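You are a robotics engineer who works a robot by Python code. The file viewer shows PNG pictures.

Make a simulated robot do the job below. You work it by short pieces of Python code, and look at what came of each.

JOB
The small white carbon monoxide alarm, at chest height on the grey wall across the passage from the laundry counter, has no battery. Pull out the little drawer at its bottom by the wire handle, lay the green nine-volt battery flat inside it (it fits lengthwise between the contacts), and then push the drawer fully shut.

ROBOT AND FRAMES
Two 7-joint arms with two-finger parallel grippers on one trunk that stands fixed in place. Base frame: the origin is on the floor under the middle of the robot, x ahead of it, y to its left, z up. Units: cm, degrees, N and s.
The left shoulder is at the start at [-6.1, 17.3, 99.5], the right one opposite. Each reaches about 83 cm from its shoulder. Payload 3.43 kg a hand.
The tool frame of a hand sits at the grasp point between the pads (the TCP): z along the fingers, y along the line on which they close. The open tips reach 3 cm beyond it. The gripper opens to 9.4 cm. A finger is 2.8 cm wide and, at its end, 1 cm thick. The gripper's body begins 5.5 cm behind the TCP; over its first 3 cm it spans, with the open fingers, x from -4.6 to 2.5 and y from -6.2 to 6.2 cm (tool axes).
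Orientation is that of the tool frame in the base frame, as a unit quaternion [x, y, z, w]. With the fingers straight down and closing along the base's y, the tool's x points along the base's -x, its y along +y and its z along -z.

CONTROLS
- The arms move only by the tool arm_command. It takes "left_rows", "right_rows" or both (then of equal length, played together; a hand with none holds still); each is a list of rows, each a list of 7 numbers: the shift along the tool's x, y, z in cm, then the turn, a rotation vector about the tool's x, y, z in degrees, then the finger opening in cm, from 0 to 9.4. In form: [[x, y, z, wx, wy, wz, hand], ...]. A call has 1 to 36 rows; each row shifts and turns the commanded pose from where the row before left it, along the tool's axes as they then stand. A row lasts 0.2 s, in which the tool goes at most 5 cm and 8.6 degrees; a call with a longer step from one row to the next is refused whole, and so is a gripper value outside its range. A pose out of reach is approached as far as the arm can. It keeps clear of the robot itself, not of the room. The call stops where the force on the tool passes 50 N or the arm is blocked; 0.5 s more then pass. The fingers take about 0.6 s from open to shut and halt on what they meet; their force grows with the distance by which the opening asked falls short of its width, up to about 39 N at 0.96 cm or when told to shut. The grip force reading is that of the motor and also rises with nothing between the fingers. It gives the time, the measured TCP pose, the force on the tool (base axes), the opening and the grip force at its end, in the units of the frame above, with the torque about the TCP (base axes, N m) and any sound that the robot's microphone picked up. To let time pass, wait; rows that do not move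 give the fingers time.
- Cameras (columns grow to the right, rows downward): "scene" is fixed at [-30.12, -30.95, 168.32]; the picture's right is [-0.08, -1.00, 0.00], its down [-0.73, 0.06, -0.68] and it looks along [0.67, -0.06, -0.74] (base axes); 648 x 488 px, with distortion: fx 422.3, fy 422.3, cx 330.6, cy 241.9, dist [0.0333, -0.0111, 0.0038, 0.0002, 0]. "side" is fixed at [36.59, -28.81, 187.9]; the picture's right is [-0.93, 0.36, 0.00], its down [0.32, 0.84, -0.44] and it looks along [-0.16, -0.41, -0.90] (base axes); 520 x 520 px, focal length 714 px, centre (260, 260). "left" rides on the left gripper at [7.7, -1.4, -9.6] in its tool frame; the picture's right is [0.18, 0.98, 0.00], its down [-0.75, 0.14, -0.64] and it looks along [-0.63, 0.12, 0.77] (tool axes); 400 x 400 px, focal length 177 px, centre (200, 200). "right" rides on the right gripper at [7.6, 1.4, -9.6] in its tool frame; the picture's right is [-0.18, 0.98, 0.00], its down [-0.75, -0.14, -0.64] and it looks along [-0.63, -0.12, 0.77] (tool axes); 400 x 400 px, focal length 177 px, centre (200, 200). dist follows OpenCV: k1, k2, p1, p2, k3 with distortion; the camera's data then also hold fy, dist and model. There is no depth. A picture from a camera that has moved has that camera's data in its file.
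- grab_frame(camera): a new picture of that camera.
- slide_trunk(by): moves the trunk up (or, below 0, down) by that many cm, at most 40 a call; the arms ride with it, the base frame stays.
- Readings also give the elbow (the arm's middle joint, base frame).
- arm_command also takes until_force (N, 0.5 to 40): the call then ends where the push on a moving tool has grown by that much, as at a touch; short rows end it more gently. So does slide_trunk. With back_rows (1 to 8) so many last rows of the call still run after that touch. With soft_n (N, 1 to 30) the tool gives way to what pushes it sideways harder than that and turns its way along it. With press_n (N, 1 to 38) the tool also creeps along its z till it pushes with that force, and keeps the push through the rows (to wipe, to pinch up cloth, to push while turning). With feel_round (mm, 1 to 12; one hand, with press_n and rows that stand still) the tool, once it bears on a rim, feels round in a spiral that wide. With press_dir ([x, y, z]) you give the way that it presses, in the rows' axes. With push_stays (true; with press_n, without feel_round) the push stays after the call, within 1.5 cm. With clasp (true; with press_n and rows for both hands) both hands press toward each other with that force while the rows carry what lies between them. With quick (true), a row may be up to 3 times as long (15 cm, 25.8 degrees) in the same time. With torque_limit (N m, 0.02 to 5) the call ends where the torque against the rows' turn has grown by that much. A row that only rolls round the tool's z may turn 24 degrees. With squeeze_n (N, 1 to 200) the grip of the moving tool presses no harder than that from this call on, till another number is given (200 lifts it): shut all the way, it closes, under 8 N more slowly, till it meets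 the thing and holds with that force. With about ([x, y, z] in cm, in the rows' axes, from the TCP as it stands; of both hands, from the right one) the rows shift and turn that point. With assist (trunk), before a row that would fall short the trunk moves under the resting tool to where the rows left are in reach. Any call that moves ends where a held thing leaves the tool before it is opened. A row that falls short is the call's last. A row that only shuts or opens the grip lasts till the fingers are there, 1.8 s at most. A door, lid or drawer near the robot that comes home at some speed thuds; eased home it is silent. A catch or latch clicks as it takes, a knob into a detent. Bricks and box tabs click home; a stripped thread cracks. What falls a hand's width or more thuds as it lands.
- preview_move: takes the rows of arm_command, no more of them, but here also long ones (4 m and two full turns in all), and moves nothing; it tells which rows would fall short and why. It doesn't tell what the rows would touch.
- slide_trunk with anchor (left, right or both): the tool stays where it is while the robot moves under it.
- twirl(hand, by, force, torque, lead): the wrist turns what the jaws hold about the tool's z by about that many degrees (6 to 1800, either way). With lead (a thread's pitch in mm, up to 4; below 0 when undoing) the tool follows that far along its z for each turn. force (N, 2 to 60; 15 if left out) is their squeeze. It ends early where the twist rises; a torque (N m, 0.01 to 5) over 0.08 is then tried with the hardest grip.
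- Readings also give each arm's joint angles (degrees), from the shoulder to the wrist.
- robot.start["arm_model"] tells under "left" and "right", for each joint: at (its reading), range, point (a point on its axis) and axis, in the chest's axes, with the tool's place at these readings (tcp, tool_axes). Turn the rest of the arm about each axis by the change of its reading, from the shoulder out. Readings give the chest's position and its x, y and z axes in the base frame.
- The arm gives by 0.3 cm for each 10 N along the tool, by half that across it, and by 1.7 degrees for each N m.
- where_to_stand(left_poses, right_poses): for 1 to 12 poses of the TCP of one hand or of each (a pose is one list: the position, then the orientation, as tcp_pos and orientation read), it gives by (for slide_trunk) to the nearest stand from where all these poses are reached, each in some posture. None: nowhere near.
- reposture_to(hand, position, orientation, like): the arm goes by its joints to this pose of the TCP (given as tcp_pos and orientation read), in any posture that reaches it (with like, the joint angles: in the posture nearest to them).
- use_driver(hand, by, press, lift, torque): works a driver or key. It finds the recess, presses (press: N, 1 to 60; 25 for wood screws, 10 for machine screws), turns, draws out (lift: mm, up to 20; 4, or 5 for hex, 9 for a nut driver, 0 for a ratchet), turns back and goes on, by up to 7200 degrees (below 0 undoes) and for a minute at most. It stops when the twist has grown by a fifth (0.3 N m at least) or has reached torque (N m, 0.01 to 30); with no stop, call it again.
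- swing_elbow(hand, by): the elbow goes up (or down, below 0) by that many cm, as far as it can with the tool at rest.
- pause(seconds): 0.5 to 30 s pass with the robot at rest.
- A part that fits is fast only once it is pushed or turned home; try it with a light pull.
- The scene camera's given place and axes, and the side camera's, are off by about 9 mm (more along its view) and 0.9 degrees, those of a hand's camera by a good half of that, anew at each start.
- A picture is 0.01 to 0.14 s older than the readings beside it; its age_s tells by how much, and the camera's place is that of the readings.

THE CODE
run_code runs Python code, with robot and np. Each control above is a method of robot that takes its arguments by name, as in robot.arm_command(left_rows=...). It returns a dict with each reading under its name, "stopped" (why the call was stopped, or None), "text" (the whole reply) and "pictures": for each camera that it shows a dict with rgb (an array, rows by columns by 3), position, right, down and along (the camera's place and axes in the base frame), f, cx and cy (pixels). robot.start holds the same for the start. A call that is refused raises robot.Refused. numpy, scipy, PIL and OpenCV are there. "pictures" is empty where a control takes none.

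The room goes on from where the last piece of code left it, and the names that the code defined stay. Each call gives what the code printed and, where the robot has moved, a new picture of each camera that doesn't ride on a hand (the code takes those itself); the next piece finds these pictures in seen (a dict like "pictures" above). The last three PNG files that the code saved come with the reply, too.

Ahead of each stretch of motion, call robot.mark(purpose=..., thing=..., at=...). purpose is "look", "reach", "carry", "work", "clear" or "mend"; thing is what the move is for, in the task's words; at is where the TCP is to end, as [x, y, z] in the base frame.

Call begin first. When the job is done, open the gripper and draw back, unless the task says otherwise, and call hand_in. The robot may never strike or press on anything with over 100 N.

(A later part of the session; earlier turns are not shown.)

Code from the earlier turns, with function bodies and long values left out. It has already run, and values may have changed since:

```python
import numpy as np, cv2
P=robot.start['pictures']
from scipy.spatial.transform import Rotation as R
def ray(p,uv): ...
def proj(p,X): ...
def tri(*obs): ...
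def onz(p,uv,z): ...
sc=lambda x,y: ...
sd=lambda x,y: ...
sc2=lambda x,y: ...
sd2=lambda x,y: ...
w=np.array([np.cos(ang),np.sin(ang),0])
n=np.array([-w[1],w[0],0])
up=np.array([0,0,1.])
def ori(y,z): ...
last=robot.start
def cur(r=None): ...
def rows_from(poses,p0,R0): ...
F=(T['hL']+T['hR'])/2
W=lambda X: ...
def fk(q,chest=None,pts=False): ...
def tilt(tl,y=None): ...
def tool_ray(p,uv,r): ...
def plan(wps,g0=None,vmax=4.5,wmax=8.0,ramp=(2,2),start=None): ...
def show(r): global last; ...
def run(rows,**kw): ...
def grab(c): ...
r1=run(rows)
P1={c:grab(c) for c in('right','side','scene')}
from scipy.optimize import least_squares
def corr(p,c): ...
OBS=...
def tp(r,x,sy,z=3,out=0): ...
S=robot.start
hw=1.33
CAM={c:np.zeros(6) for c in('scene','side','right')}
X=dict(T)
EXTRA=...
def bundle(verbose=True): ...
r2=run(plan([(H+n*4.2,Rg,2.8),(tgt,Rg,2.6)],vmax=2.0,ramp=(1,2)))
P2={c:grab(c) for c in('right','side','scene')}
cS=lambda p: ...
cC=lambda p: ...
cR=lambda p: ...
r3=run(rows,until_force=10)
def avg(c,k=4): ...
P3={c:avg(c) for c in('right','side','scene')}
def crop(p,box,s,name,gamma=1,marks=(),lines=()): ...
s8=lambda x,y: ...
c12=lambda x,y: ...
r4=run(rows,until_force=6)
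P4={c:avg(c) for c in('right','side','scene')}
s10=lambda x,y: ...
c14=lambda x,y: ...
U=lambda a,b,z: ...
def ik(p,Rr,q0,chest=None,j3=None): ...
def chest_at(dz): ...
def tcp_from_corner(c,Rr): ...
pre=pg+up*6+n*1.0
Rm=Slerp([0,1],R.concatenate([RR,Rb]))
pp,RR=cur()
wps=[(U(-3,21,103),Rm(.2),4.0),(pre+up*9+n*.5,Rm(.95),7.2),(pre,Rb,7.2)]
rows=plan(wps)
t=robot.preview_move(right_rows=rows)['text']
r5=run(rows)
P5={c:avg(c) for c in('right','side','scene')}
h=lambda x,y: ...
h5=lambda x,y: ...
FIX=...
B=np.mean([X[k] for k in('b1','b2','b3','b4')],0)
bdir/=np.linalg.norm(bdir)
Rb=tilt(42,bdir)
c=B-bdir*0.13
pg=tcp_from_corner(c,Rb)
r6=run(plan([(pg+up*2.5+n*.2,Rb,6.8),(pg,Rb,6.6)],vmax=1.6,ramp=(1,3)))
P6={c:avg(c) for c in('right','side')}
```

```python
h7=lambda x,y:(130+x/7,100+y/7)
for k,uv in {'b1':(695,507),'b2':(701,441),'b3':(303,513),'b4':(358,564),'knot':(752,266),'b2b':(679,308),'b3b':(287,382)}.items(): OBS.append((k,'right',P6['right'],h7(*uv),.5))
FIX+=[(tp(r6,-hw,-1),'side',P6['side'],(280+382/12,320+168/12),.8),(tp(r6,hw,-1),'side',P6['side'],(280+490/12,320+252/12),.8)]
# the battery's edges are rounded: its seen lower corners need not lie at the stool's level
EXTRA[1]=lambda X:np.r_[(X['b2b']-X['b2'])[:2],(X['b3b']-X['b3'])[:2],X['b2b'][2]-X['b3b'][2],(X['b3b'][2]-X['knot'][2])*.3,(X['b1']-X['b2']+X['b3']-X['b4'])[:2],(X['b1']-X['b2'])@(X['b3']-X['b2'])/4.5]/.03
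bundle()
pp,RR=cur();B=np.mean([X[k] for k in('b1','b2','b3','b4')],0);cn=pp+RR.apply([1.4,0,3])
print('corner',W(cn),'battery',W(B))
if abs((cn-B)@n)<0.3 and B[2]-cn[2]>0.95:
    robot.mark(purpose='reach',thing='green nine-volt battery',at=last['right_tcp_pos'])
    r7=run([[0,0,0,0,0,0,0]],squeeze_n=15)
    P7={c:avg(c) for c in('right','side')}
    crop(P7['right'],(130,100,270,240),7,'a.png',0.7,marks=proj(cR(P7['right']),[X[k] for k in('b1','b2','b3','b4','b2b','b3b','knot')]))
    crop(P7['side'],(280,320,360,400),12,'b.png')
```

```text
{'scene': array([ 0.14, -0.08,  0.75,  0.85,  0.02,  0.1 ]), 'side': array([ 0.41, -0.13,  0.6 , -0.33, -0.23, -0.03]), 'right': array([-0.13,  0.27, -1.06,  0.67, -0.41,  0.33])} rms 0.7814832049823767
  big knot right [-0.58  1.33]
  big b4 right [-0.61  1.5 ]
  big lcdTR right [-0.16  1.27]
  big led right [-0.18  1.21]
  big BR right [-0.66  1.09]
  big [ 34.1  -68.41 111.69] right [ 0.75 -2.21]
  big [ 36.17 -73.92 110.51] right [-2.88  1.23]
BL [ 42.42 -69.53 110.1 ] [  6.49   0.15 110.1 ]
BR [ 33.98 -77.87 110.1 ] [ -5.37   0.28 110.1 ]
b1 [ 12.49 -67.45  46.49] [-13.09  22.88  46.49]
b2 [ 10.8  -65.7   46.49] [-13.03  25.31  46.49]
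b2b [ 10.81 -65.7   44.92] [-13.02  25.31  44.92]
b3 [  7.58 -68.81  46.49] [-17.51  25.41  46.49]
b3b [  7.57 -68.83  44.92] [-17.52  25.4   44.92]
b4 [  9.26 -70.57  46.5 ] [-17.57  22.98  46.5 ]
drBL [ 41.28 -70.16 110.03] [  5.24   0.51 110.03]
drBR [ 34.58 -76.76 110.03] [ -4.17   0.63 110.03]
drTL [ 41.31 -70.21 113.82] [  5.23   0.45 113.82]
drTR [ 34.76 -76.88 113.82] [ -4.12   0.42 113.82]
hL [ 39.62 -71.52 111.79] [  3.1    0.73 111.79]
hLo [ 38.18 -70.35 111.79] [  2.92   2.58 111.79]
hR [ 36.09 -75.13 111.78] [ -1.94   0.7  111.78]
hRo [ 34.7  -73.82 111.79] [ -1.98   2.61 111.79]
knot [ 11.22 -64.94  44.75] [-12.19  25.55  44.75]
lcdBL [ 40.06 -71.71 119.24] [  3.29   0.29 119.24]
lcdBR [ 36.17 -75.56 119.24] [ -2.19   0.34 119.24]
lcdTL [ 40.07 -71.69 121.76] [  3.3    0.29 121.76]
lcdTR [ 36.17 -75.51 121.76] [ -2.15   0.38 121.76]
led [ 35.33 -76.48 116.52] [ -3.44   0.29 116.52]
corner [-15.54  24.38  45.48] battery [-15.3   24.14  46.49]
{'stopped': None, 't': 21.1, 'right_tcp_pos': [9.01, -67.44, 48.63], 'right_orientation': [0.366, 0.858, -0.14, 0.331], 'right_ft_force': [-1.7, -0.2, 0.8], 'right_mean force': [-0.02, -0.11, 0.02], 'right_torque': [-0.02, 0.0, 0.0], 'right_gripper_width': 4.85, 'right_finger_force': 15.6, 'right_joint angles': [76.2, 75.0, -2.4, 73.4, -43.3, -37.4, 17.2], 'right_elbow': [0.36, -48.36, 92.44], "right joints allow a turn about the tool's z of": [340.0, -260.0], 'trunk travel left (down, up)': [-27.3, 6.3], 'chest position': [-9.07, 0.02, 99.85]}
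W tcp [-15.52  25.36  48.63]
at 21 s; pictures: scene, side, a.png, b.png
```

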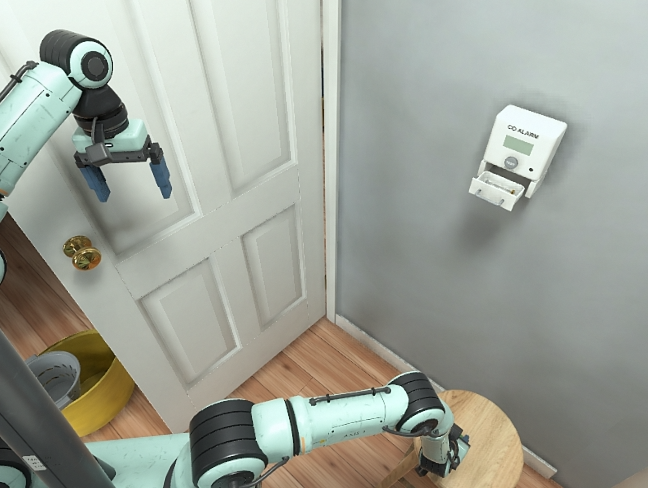

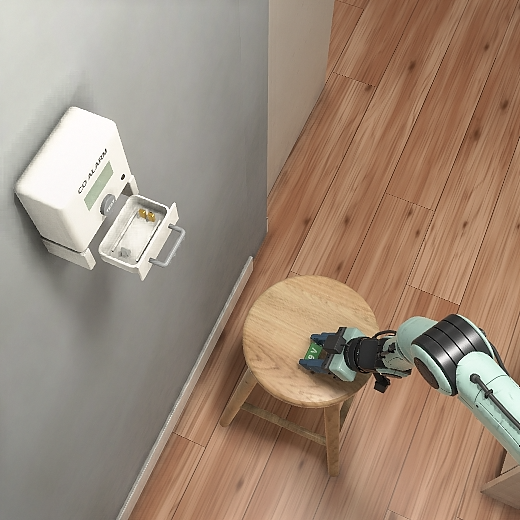

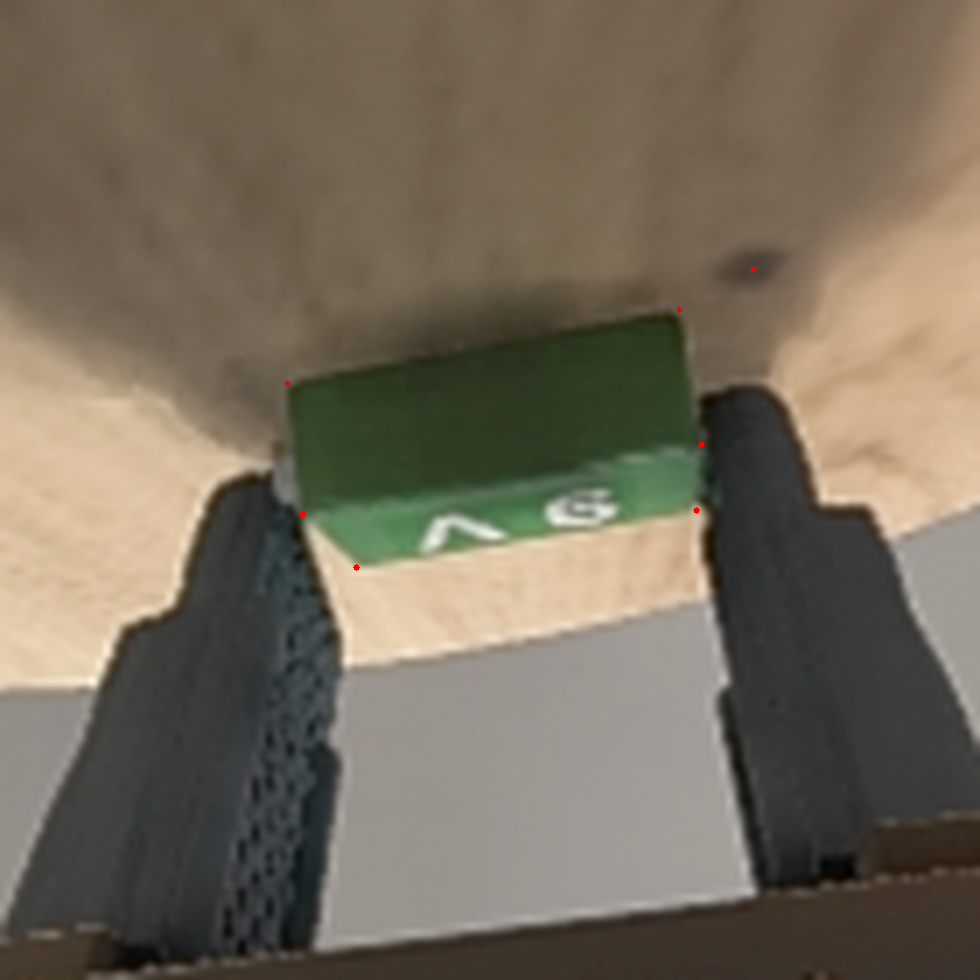

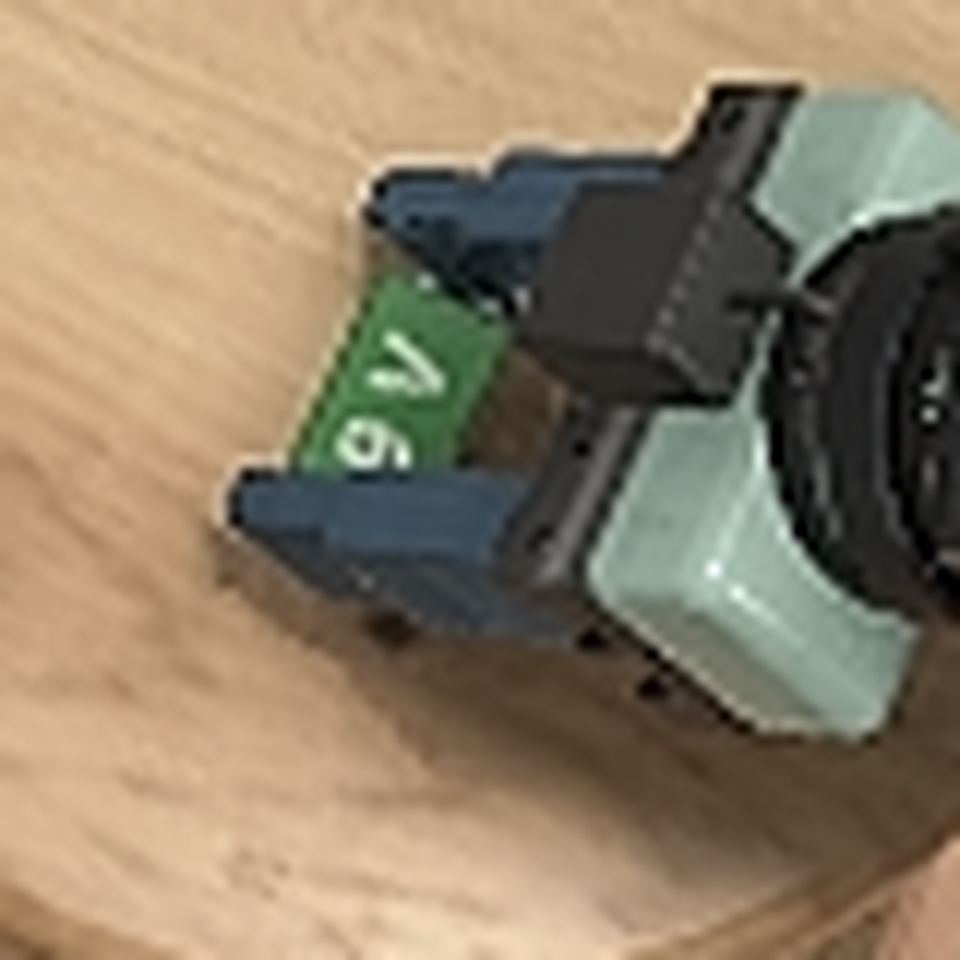

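```python
pp,RR=cur();Rgrasp=RR
Bt={k:RR.inv().apply(X[k]-pp) for k in('b1','b2','b3','b4','b2b','b3b')}
Bc=RR.inv().apply(B-up*0.87-pp);print(Bc);Bc[1]=0
robot.mark(purpose='carry',thing='green nine-volt battery',at=list(map(float,pp+up*6)))
r8=robot.slide_trunk(by=6);show(r8);print(r8['chest axes'],r8['left_tcp_pos'])
P8={c:avg(c) for c in('right','side')}
def batt(r=None):
    pp,RR=cur(r);return [pp+RR.apply(v) for v in Bt.values()]
crop(P8['right'],(130,100,270,240),7,'a.png',0.7,marks=proj(cR(P8['right']),batt()))
for k,a,b in [('TL',(147,280),(533,860)),('TR',(762,548),(897,207)),('BL',(97,475),(577,990)),('BR',(685,745),(937,355)),('ribL',(362,302),(272,680)),('gold',(722,445),(548,272)),('rimBL',(325,190),(143,690)),('rimBR',(862,405),(480,135))]:
    Y,e=tri((cC(P4['scene']),c14(*a)),(cS(P4['side']),s10(*b)));print(k,W(Y),e)
for k,uv,zs in [('rimL',(330,787),(112.3,112.6)),('rimR',(660,188),(112.3,112.6)),('rimB',(290,395),(112.3,112.6)),('rib1L',(274,675),(111,111.3)),('rib1R',(520,285),(111,111.3)),('rib2L',(515,783),(111,111.3)),('rib2R',(750,380),(111,111.3)),
 ('gold1 top',(570,275),(111.6,111.9)),('gold2 top',(660,310),(111.6,111.9)),('gold1 bot',(580,358),(110.5,110.8)),('gold2 bot',(665,395),(110.5,110.8)),('spr a',(362,650),(111.6,111.9)),('spr b',(458,680),(111.6,111.9)),('spr c',(440,755),(110.5,111.2)),('spr d',(365,735),(110.5,111.2))]:
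    print(k,*[W(onz(cS(P4['side']),s10(*uv),z)) for z in zs])
```

```text
[1.12 0.25 3.04]
{'stopped': None, 't': 22.6, 'right_tcp_pos': [8.76, -67.37, 54.63], 'right_orientation': [0.367, 0.858, -0.14, 0.33], 'right_ft_force': [-0.6, 0.4, -0.7], 'right_torque': [-0.01, -0.02, 0.0], 'right_gripper_width': 4.85, 'right_finger_force': 14.5, 'right_joint angles': [80.7, 76.9, -7.4, 73.3, -47.6, -40.3, 18.7], 'right_elbow': [2.08, -48.71, 98.3], 'trunk travel left (down, up)': [-33.3, 0.3], 'chest position': [-5.36, -0.03, 106.18]}
W tcp [-15.65  25.59  54.63]
[[0.9975, 0.0, -0.0706], [0.0, 1.0, 0.0001], [0.0706, -0.0001, 0.9975]] [29.48, -2.09, 128.74]
TL [  5.3    6.48 113.76] [0.04 0.04]
TR [ -4.02   6.41 113.69] [0.07 0.07]
BL [  5.24   6.36 110.  ] [0.02 0.02]
BR [ -4.08   6.47 110.05] [0.05 0.05]
ribL [  3.58   1.6  111.27] [0.02 0.02]
gold [ -2.25   2.38 112.07] [0.09 0.09]
rimBL [  4.78   0.81 112.38] [0.11 0.11]
rimBR [ -3.5    0.84 112.47] [0.03 0.03]
rimL [  4.88   3.31 112.3 ] [  4.99   3.43 112.6 ]
rimR [ -3.82   3.1  112.3 ] [ -3.68   3.22 112.6 ]
rimB [  0.5    0.37 112.3 ] [  0.62   0.5  112.6 ]
rib1L [  3.4    1.47 111.  ] [  3.51   1.59 111.3 ]
rib1R [ -2.51   1.64 111.  ] [ -2.38   1.77 111.3 ]
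rib2L [  3.5    4.78 111.  ] [  3.61   4.89 111.3 ]
rib2R [ -2.46   4.84 111.  ] [ -2.33   4.95 111.3 ]
gold1 top [ -2.61   2.38 111.6 ] [ -2.48   2.5  111.9 ]
gold2 top [ -2.62   3.61 111.6 ] [ -2.49   3.73 111.9 ]
gold1 bot [ -2.11   2.6  110.5 ] [ -1.98   2.72 110.8 ]
gold2 bot [ -2.07   3.79 110.5 ] [ -1.95   3.91 110.8 ]
spr a [  2.9    2.52 111.6 ] [  3.01   2.64 111.9 ]
spr b [  2.8    3.75 111.6 ] [  2.91   3.86 111.9 ]
spr c [  3.36   3.6  110.5 ] [  3.61   3.87 111.2 ]
spr d [  3.49   2.65 110.5 ] [  3.73   2.93 111.2 ]
at 23 s; pictures: scene, side, a.png
```

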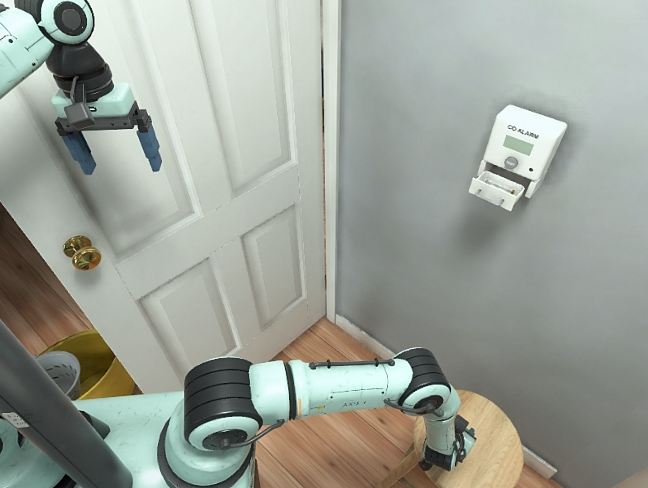

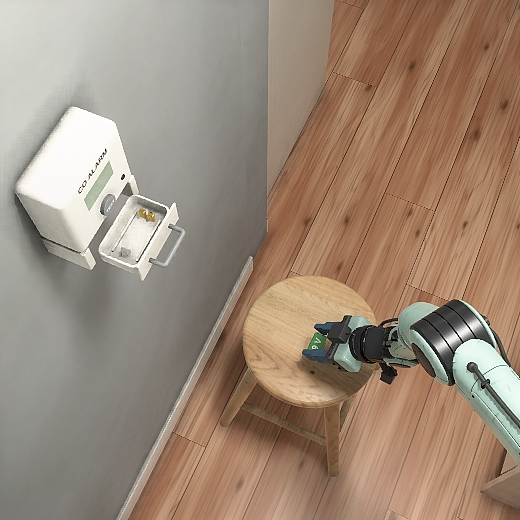

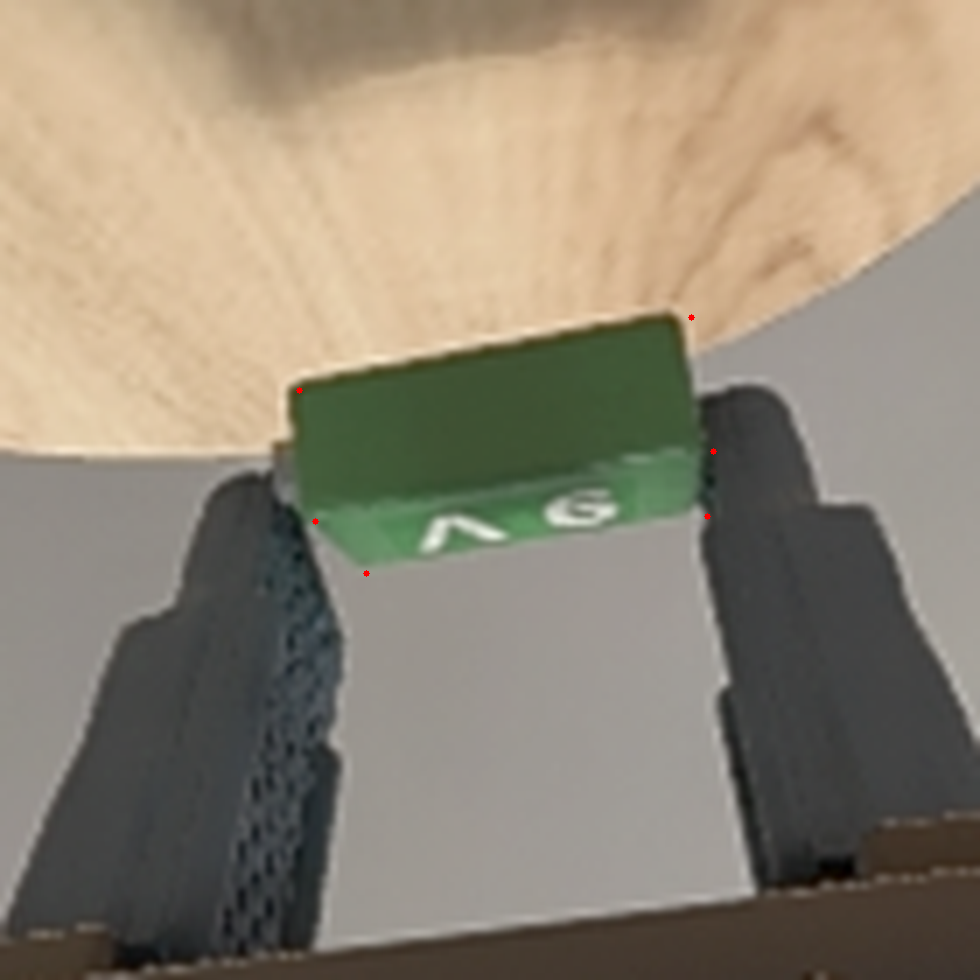

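```python
g=robot.grab_frame(camera='right');print([k for k in g])
pS,RS=cur(S);Mc=lambda p:np.stack([p['right'],p['down'],p['along']],1)
cam_t=RS.inv().apply(P['right']['position']-pS);cam_R=RS.inv()*R.from_matrix(Mc(P['right']))
def from_cam(p):
    RR=R.from_matrix(Mc(p))*cam_R.inv();return np.array(p['position'])-RR.apply(cam_t),RR
for r_,P_ in((r1,P1),(r2,P2),(r3,P3),(r4,P4),(r5,P5),(r6,P6),(r7,P7),(r8,P8)): print(from_cam(P_['right'])[0]-cur(r_)[0])
def refresh():
    global last
    pp,RR=from_cam(grab('right'));last=dict(last);last['right_tcp_pos']=list(pp);last['right_orientation']=list(RR.as_quat())
refresh()
v=X['b1']+X['b2']-X['b3']-X['b4'];yaw_b=np.degrees(np.arctan2(v[1],v[0]))
Rp=R.from_euler('z',45.2-yaw_b,degrees=True)*Rgrasp
at=lambda a,b,z:U(a,b,z)-Rp.apply(Bc)
hov=at(.57,3.2,115.0)
rows=plan([(at(-9,23,92),Rp,0),(at(-1,14,115),Rp,0),(at(.57,6,117),Rp,0),(hov,Rp,0)],g0=0,vmax=4.2,ramp=(2,5))
t=robot.preview_move(right_rows=rows+rows_from([(at(.57,3.2,111.2),Rp,0)],hov,Rp))['text'];print(len(rows),t)
assert t.startswith('every')
robot.mark(purpose='carry',thing='green nine-volt battery',at=list(map(float,hov)))
r9=run(rows)
P9={c:avg(c) for c in('right','side','scene')};refresh()
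def bc():
    pp,RR=cur();print('battery centre',W(pp+RR.apply(Bc)),'rot err',(RR*Rp.inv()).as_rotvec(degrees=True))
bc()
crop(P9['right'],(110,70,290,250),6,'a.png',1,marks=proj(cR(P9['right']),batt()))
crop(P9['side'],(85,175,185,275),10,'b.png',1.3,marks=proj(cS(P9['side']),batt()[:4]))
crop(P9['scene'],(462,148,534,216),14,'c.png',1.3,marks=proj(cC(P9['scene']),batt()[:4]))
```

```text
['stopped', 'text', 'taken', 'pictures']
[-0.05  0.17 -0.03]
[-0.13  0.05 -0.2 ]
[-0.06  0.02  0.08]
[ 0.01  0.1  -0.03]
[-0.01  0.04  0.16]
[0.13 0.06 0.1 ]
[0.13 0.06 0.09]
[-0.    0.01  0.01]
23 every row is in reach
{'stopped': None, 't': 28.7, 'right_tcp_pos': [35.44, -70.6, 118.02], 'right_orientation': [0.357, 0.862, -0.137, 0.333], 'right_ft_force': [-0.1, 0.4, -1.5], 'right_torque': [0.03, 0.01, 0.0], 'right_gripper_width': 4.85, 'right_finger_force': 14.8, 'right_joint angles': [11.4, 41.0, -99.2, 53.7, -103.1, -67.9, 140.7], 'right_elbow': [19.11, -32.88, 125.2], "right joints allow a turn about the tool's z of": [30.0, -320.0], 'trunk travel left (down, up)': [-33.3, 0.3], 'chest position': [-5.21, 0.05, 106.23]}
W tcp [  0.82   4.35 118.02]
battery centre [  0.97   3.12 115.16] rot err [0.01 0.03 0.01]
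at 29 s; pictures: scene, side, a.png, b.png, c.png
```

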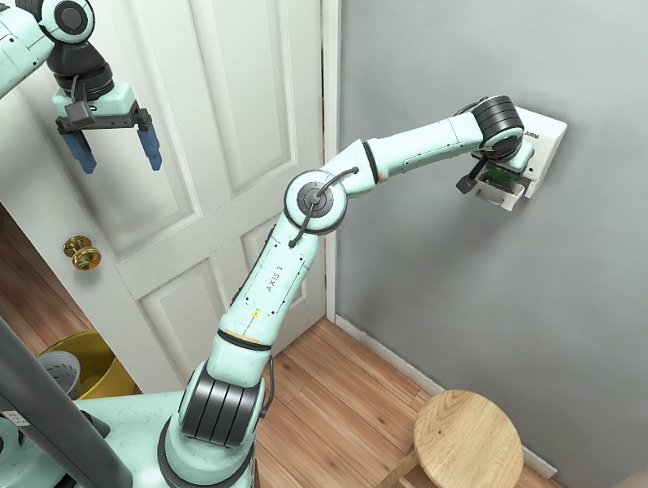

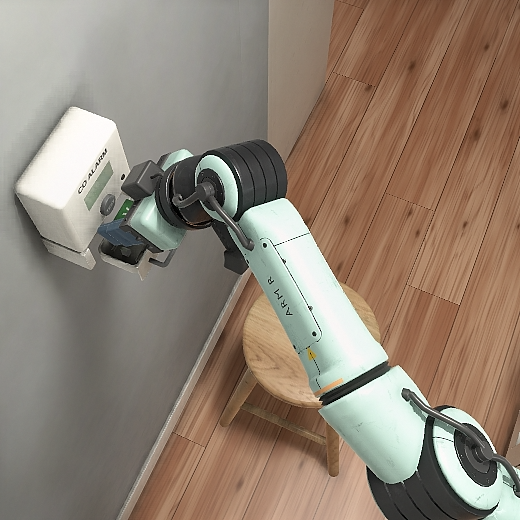

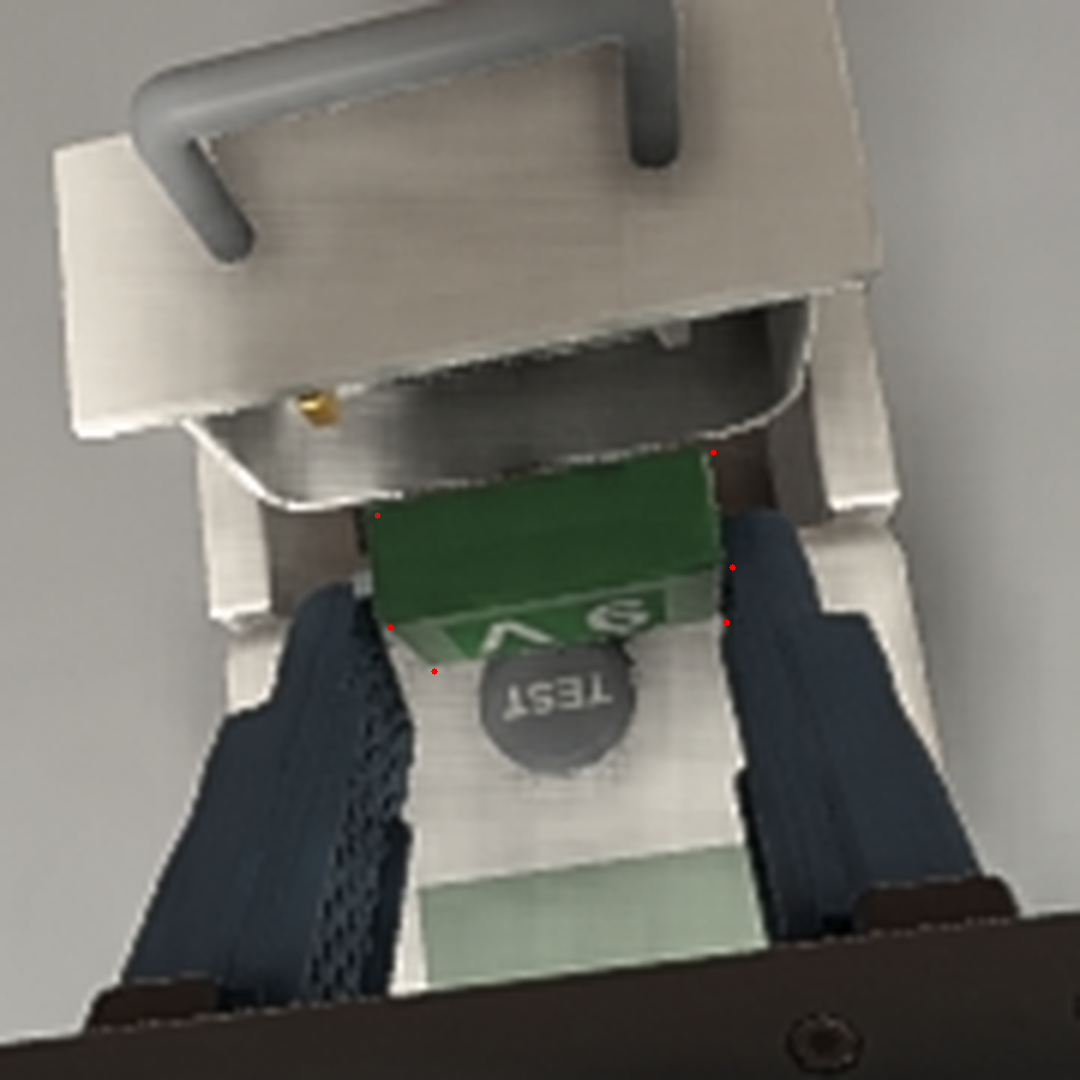

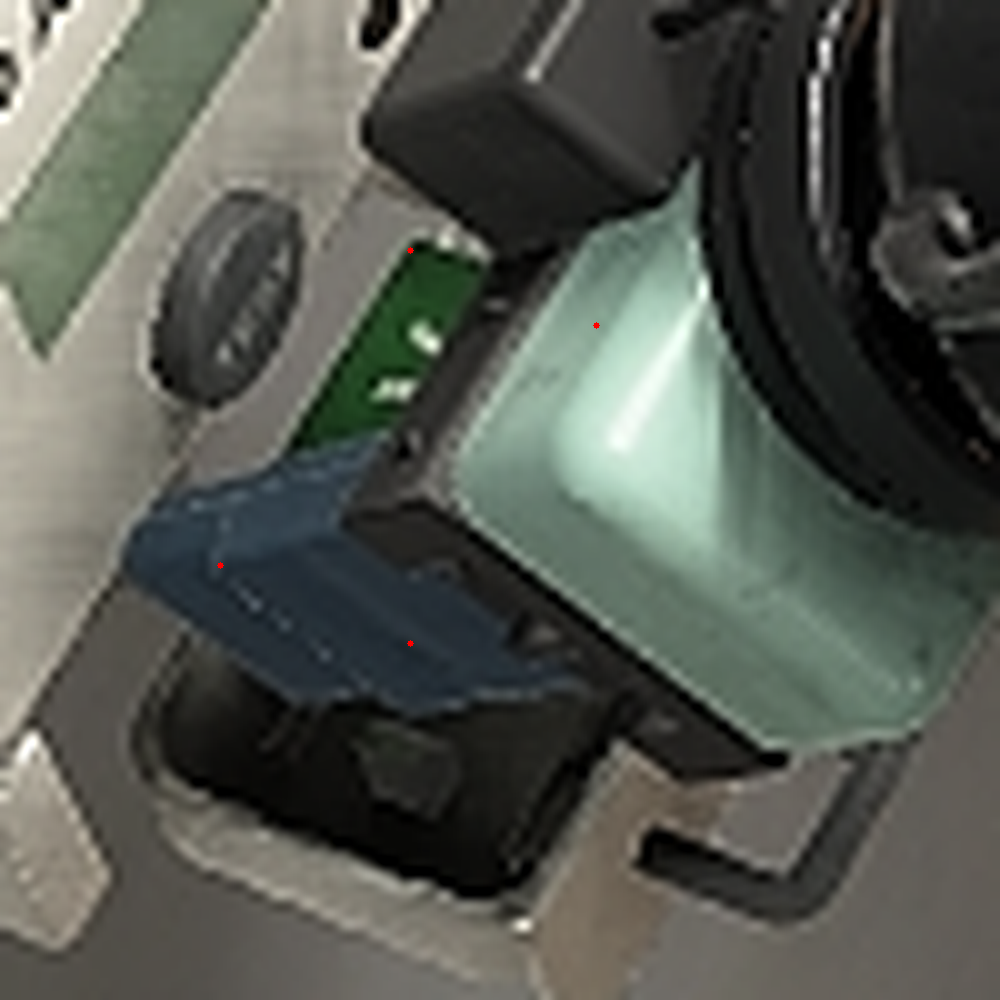

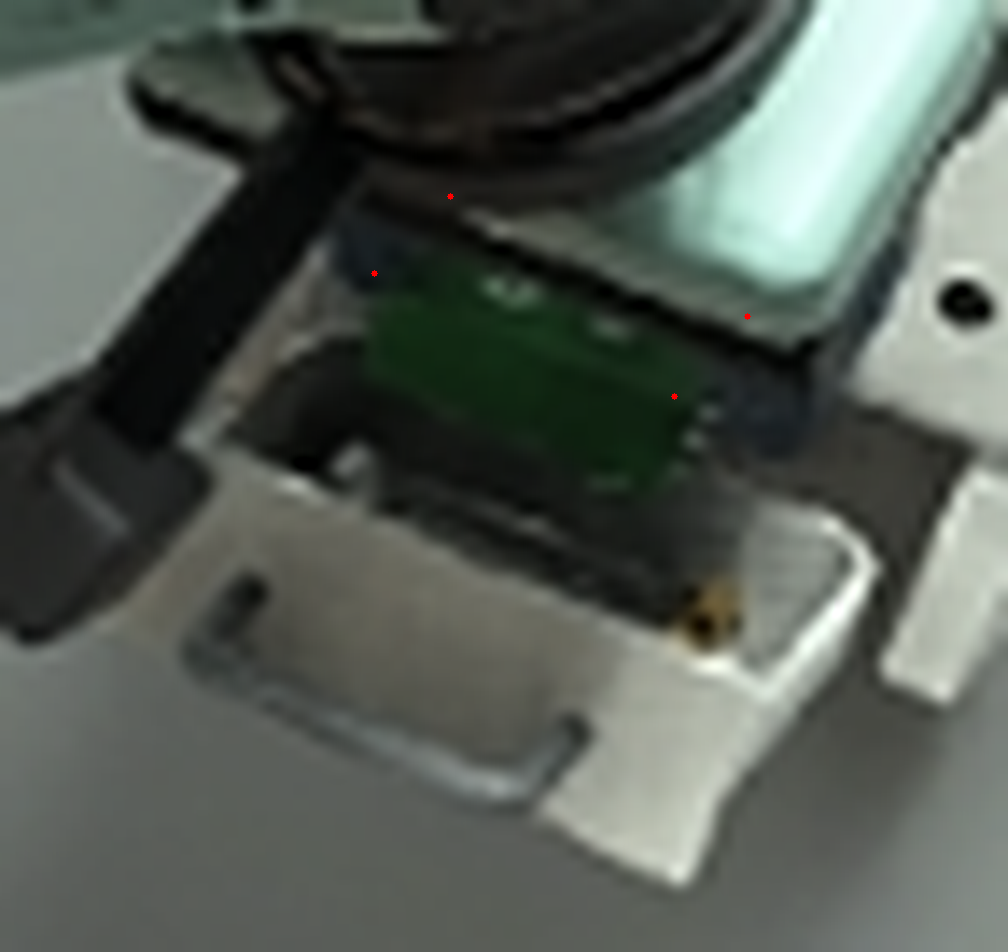

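```python
c6=cR(P6['right']);Bcam={k:Mc(c6).T@(X[k]-c6['position']) for k in Bt}
bd=(X['b1']+X['b2']-X['b3']-X['b4']);bd/=np.linalg.norm(bd)
Bcam['c']=Mc(c6).T@(B-up*.87-bd*.15-c6['position'])
def pnp(p,obs,sp=.15,sr=.3):
    c0=cR(p)
    def f(x): 
        q=corr(c0,x);return np.r_[np.concatenate([(proj(q,Z)[0]-uv)/.7 for Z,uv in obs]),x[:3]/sp,x[3:]/sr]
    o=least_squares(f,np.zeros(6));print('pnp',o.x,o.fun[:-6]*.7);return corr(c0,o.x)
def bat_in(q):
    Y={k:q['position']+Mc(q)@v for k,v in Bcam.items()};v=Y['b1']+Y['b2']-Y['b3']-Y['b4']
    print('centre',W(Y['c']),'yaw',np.degrees(np.arctan2(v[1],v[0])));return Y
h6=lambda x,y:np.array((110+x/6,70+y/6))
o6=n*6.0
obs=[(X['drBR']+o6,h6(53,150)),(X['drTR']+o6+n*.12,h6(72,432)),(X['drTL']+o6+n*.12,h6(881,268)),(X['hR']+o6-n*.1,h6(232,245)),(X['hL']+o6-n*.1,h6(654,148)),(X['lcdBR'],h6(418,889))]
Y=bat_in(cR(P9['right']))
q=pnp(P9['right'],obs);Y=bat_in(q)
q2=pnp(P9['right'],obs,1,1);bat_in(q2)
def onn(p,uv,nn):
    o,dd=ray(p,uv);return o+dd*(nn-(o-F)@n)/(dd@n)
print('gold',W(onn(q,h6(320,420),2.3)),W(onn(q,h6(338,405),2.6)),'rib end',W(onn(q,h6(685,340),1.6)),'rim',W(onn(q,h6(185,422),5.6)),W(onn(q,h6(812,300),5.6)),'test',W(onn(q,h6(557,700),.8)))
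print('gold tri',[W(v) if i==0 else v for i,v in enumerate(tri((q,h6(320,422)),(cS(P5['side']),s10(548,272))))])
crop(P9['right'],(140,110,250,170),9,'a.png',.7,marks=proj(q,[U(.57+s*2.43,2.3,111.9) for s in(1,-1)]))
crop(P9['side'],(85,175,185,275),10,'b.png',.8,marks=proj(cS(P9['side']),list(Y.values())[:4]))
```

```text
centre [  0.93   3.17 115.05] yaw 45.325186785627146
pnp [-0.07  0.06 -0.06  0.06 -0.12 -0.08] [-0.47  0.01  0.53  0.81 -0.31  0.58  0.07 -0.75  0.17 -0.64 -0.13  0.07]
centre [  0.83   3.24 115.09] yaw 45.23244348277989
pnp [-0.03  0.13 -0.04  0.36 -0.25 -0.19] [-0.23  0.09  0.54  0.65 -0.41  0.48  0.14 -0.78  0.12 -0.63 -0.2   0.25]
centre [  0.83   3.23 115.08] yaw 45.15993233611601
gold [ -2.43   2.3  111.79] [ -2.03   2.6  111.77] rib end [  3.45   1.6  111.27] rim [ -3.17   5.6  113.35] [  4.68   5.6  113.41] test [  0.57   0.8  116.55]
gold tri [array([ -2.47,   2.18, 111.76]), array([0., 0.])]
at 29 s; pictures: a.png, b.png
```

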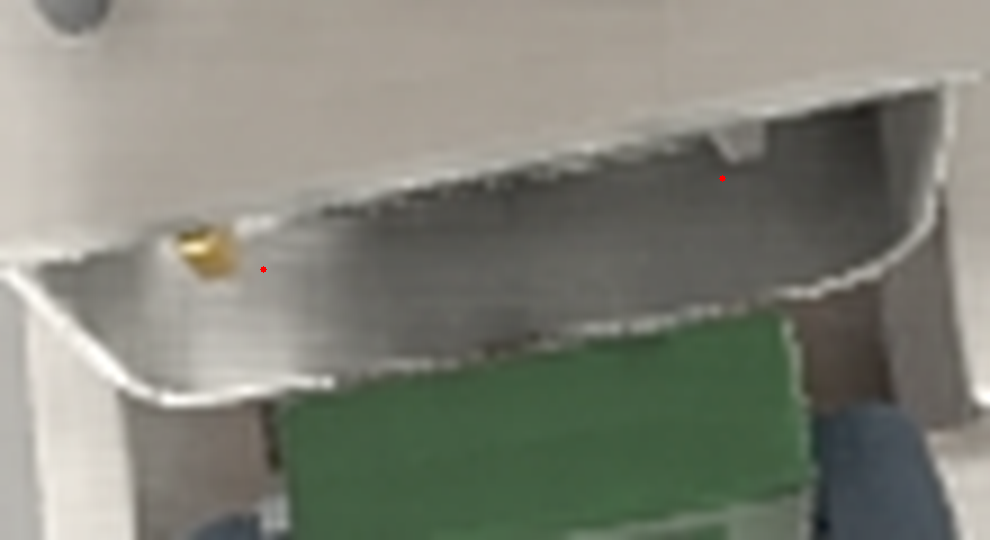

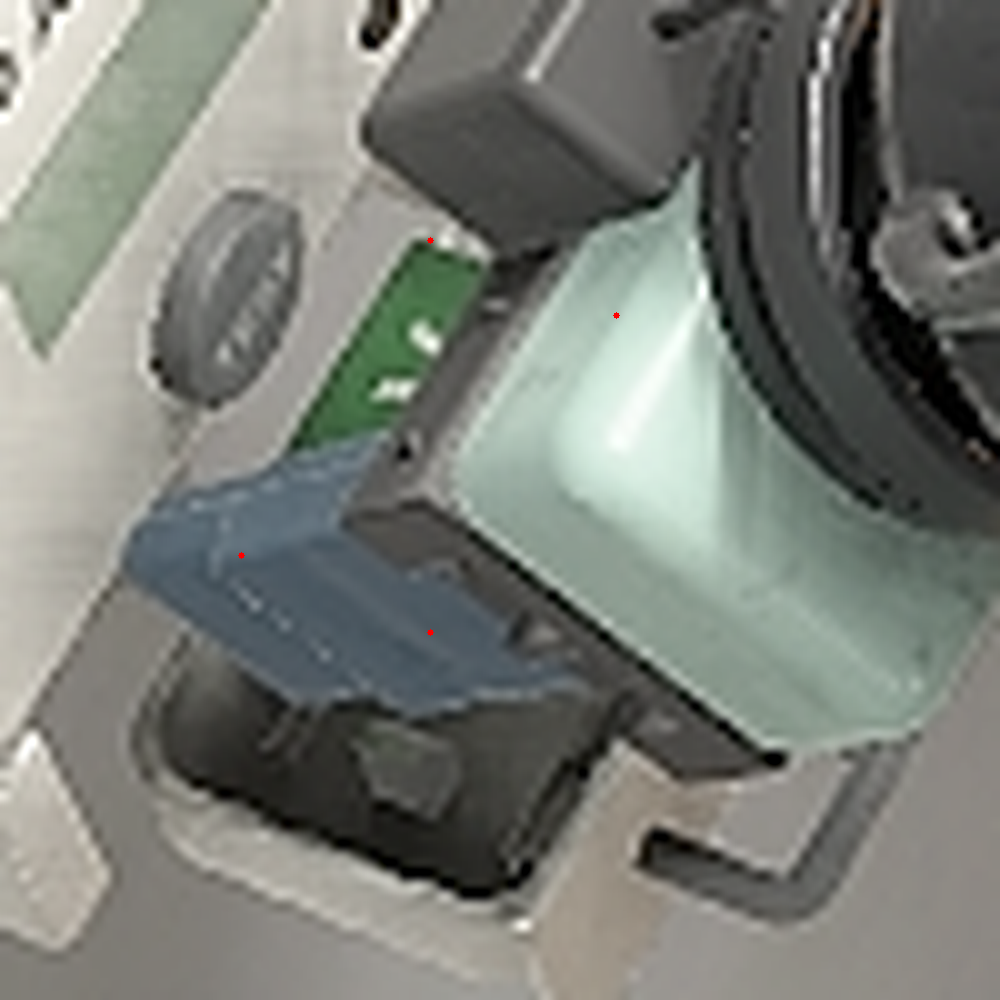

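```python
def rel(steps,g):
    pp,RR=cur();return rows_from([(pp+w*a+n*b+up*c,RR,g) for a,b,c in steps],pp,RR)
pp,RR=cur()
robot.mark(purpose='carry',thing='green nine-volt battery',at=list(map(float,pp-w*.32-up*2.2)))
r10=run(rel([(-.12,.01,-.3),(-.24,.02,-.7),(-.32,.03,-1.15),(-.32,.03,-1.6),(-.32,.03,-1.95),(-.32,.03,-2.2)],0),until_force=4)
P10={c:avg(c) for c in('right','side','scene')}
Y=bat_in(cR(P10['right']))
crop(P10['right'],(105,85,285,265),6,'a.png',.8,marks=proj(cR(P10['right']),[o[0] for o in obs]))
crop(P10['side'],(85,182,185,282),10,'b.png',.8,marks=proj(cS(P10['side']),list(Y.values())[:4]))
crop(P10['scene'],(462,148,534,216),14,'c.png',.8,marks=proj(cC(P10['scene']),list(Y.values())[:4]))
```

```text
{'stopped': None, 't': 30.4, 'right_tcp_pos': [35.45, -70.7, 115.94], 'right_orientation': [0.356, 0.862, -0.137, 0.334], 'right_ft_force': [0.2, -0.2, 0.4], 'right_torque': [0.02, -0.04, 0.01], 'right_gripper_width': 4.85, 'right_finger_force': 14.8, 'right_joint angles': [9.8, 42.0, -98.6, 58.7, -102.0, -65.1, 137.1], 'right_elbow': [19.52, -32.18, 124.78], "right joints allow a turn about the tool's z of": [30.0, -320.0], 'trunk travel left (down, up)': [-33.3, 0.3], 'chest position': [-5.22, 0.06, 106.23]}
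W tcp [  0.76   4.27 115.94]
centre [  0.64   3.24 112.86] yaw 45.28478621084049
at 30 s; pictures: scene, side, a.png, b.png, c.png
```

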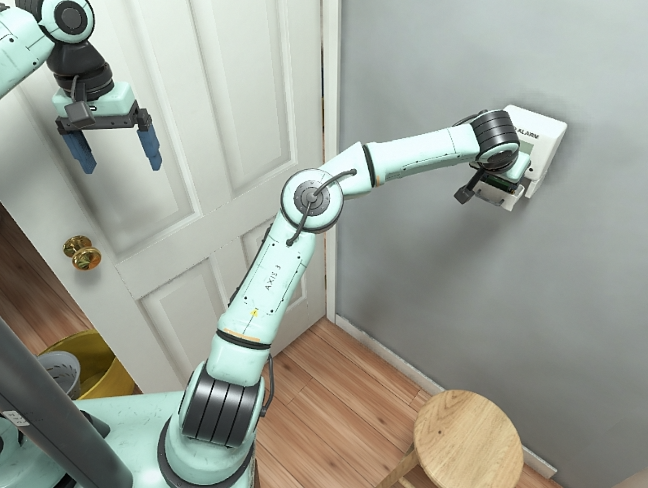

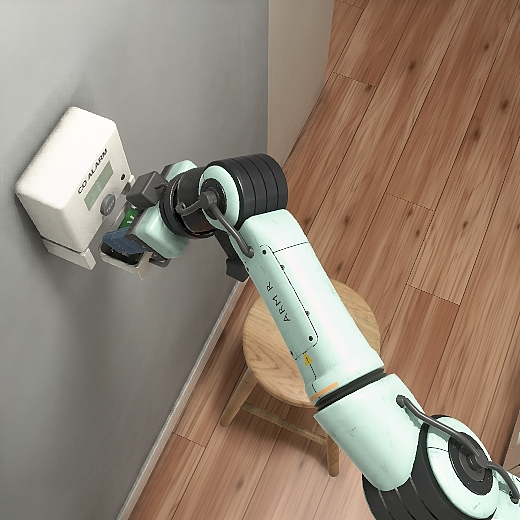

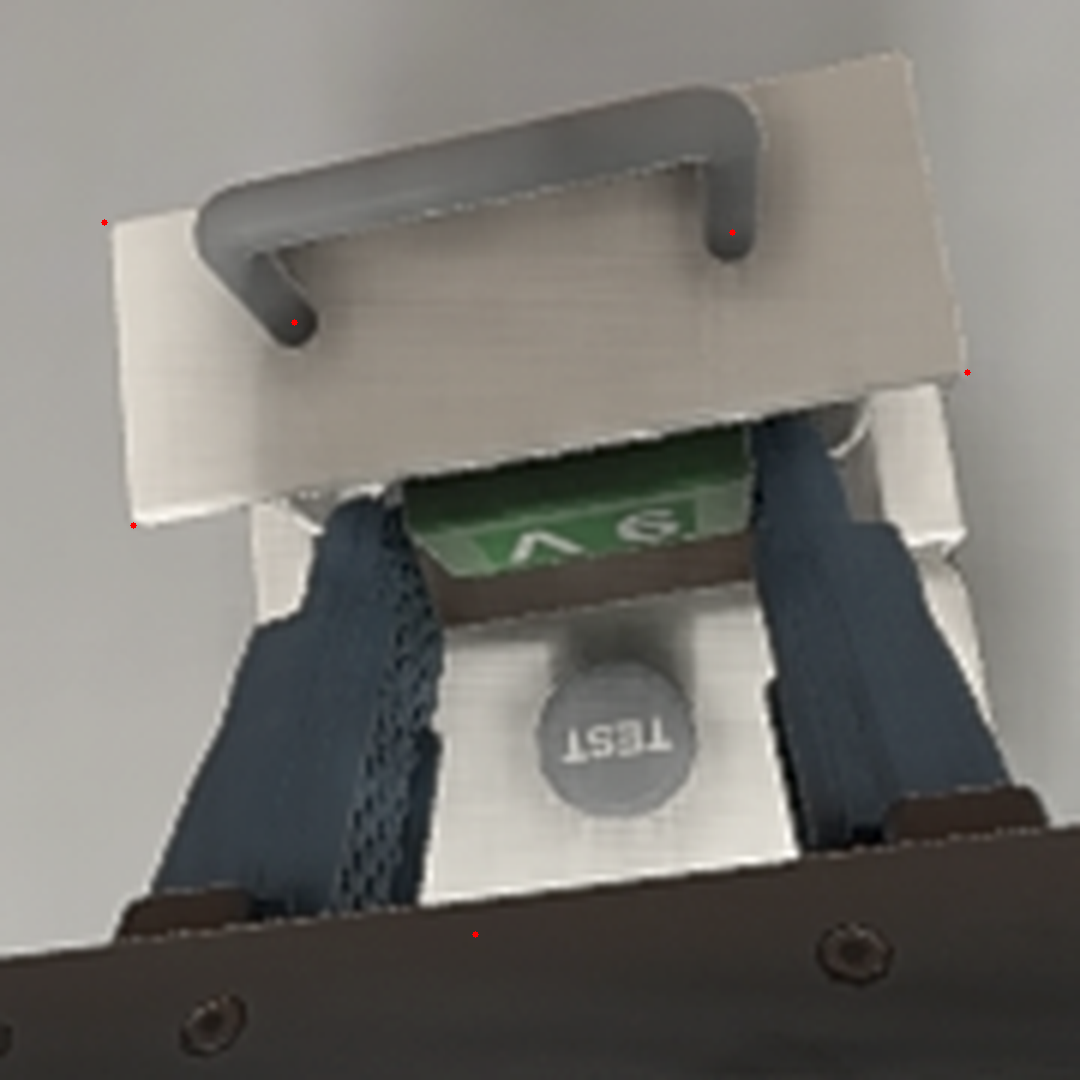

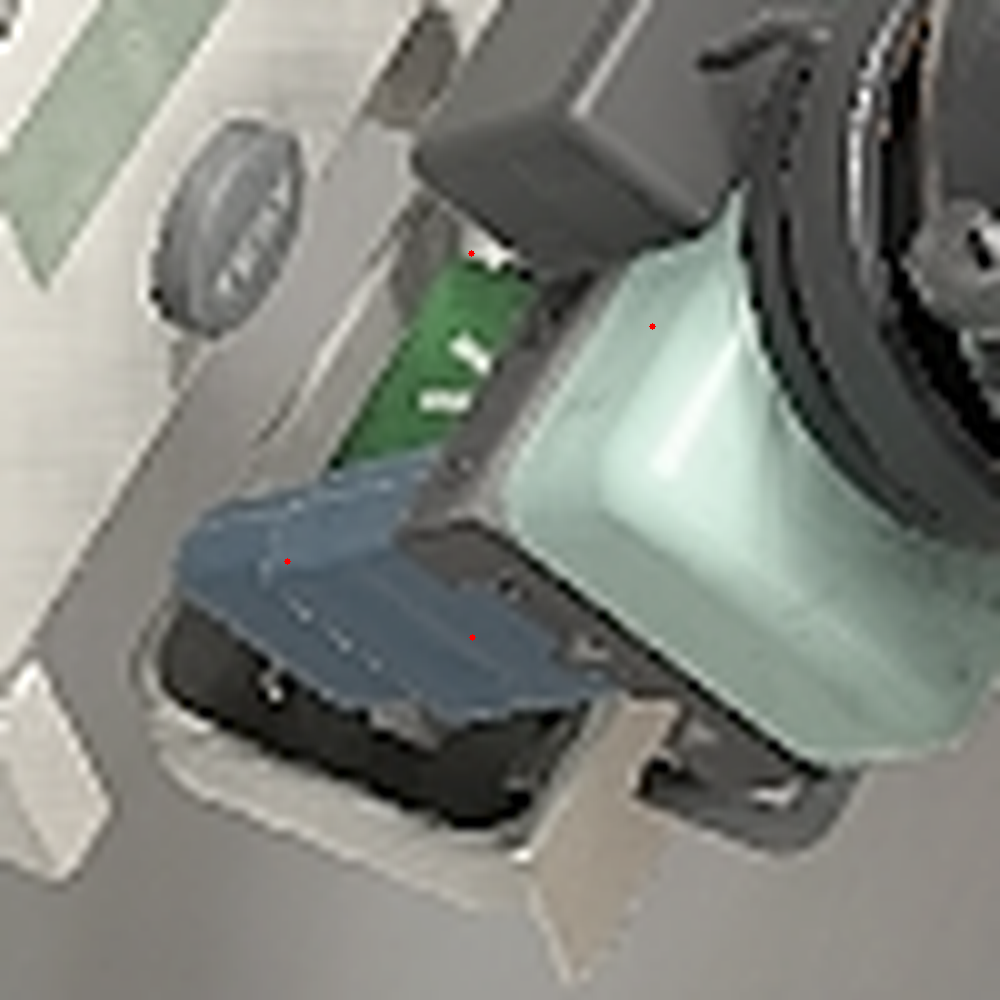

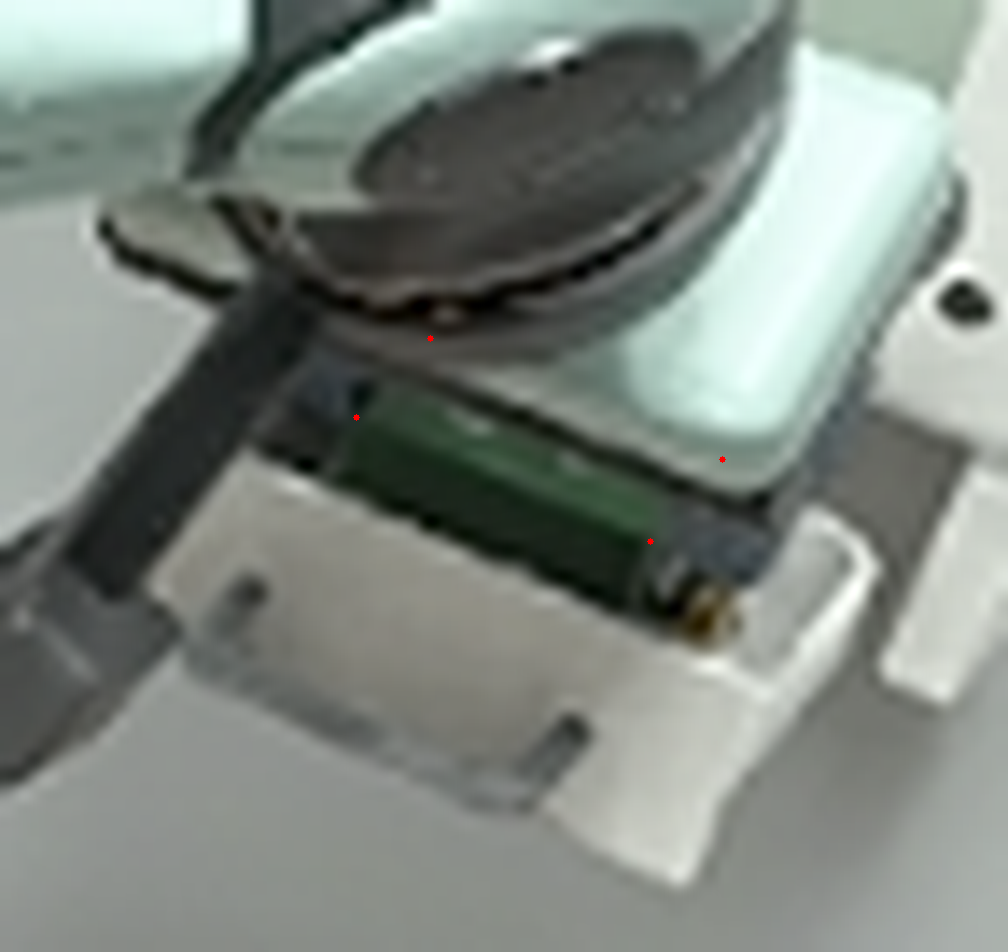

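```python
pp,RR=cur()
robot.mark(purpose='carry',thing='green nine-volt battery',at=list(map(float,pp-up*1.6)))
r11=run(rel([(-.04,0,-.13*(i+1)) for i in range(14)],0),until_force=3)
print([l for l in r11['text'].split('\n') if not l.startswith(('left','right'))])
P11={c:avg(c) for c in('right','side','scene')}
Y=bat_in(cR(P11['right']))
crop(P11['right'],(105,85,285,265),6,'a.png',.8,marks=proj(cR(P11['right']),[o[0] for o in obs]+list(Y.values())[:4]))
crop(P11['side'],(85,182,185,282),10,'b.png',.8,marks=proj(cS(P11['side']),list(Y.values())[:4]))
crop(P11['scene'],(462,148,534,216),14,'c.png',.8,marks=proj(cC(P11['scene']),list(Y.values())[:4]))
```

```text
{'stopped': "stopped in row 3 (right hand): the force on the tool changed by as much as was asked; the commanded pose now lies on the row's line, as far along as the tool got", 't': 31.5, 'right_tcp_pos': [35.45, -70.78, 115.86], 'right_orientation': [0.356, 0.862, -0.138, 0.333], 'right_ft_force': [0.1, -0.9, -0.8], 'right_torque': [0.0, 0.04, -0.01], 'right_gripper_width': 4.85, 'right_finger_force': 15.3, 'right_joint angles': [10.1, 42.0, -98.4, 58.4, -102.0, -65.2, 137.1], 'right_elbow': [19.48, -32.35, 124.74], "right joints allow a turn about the tool's z of": [30.0, -320.0], 'trunk travel left (down, up)': [-33.2, 0.3], 'chest position': [-5.23, 0.04, 106.22]}
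W tcp [  0.7    4.22 115.86]
['t: 31.5', 'trunk travel left (down, up): [-33.2, 0.3]', 'chest position: [-5.23, 0.04, 106.22]', 'chest axes: [[0.9973, 0.0, -0.0732], [0.0, 1.0, 0.0002], [0.0732, -0.0002, 0.9973]]', "stopped in row 3 (right hand): the force on the tool changed by as much as was asked; the commanded pose now lies on the row's line, as far along as the tool got"]
centre [  0.51   3.15 112.8 ] yaw 45.38528744162919
at 32 s; pictures: scene, side, a.png, b.png, c.png
```

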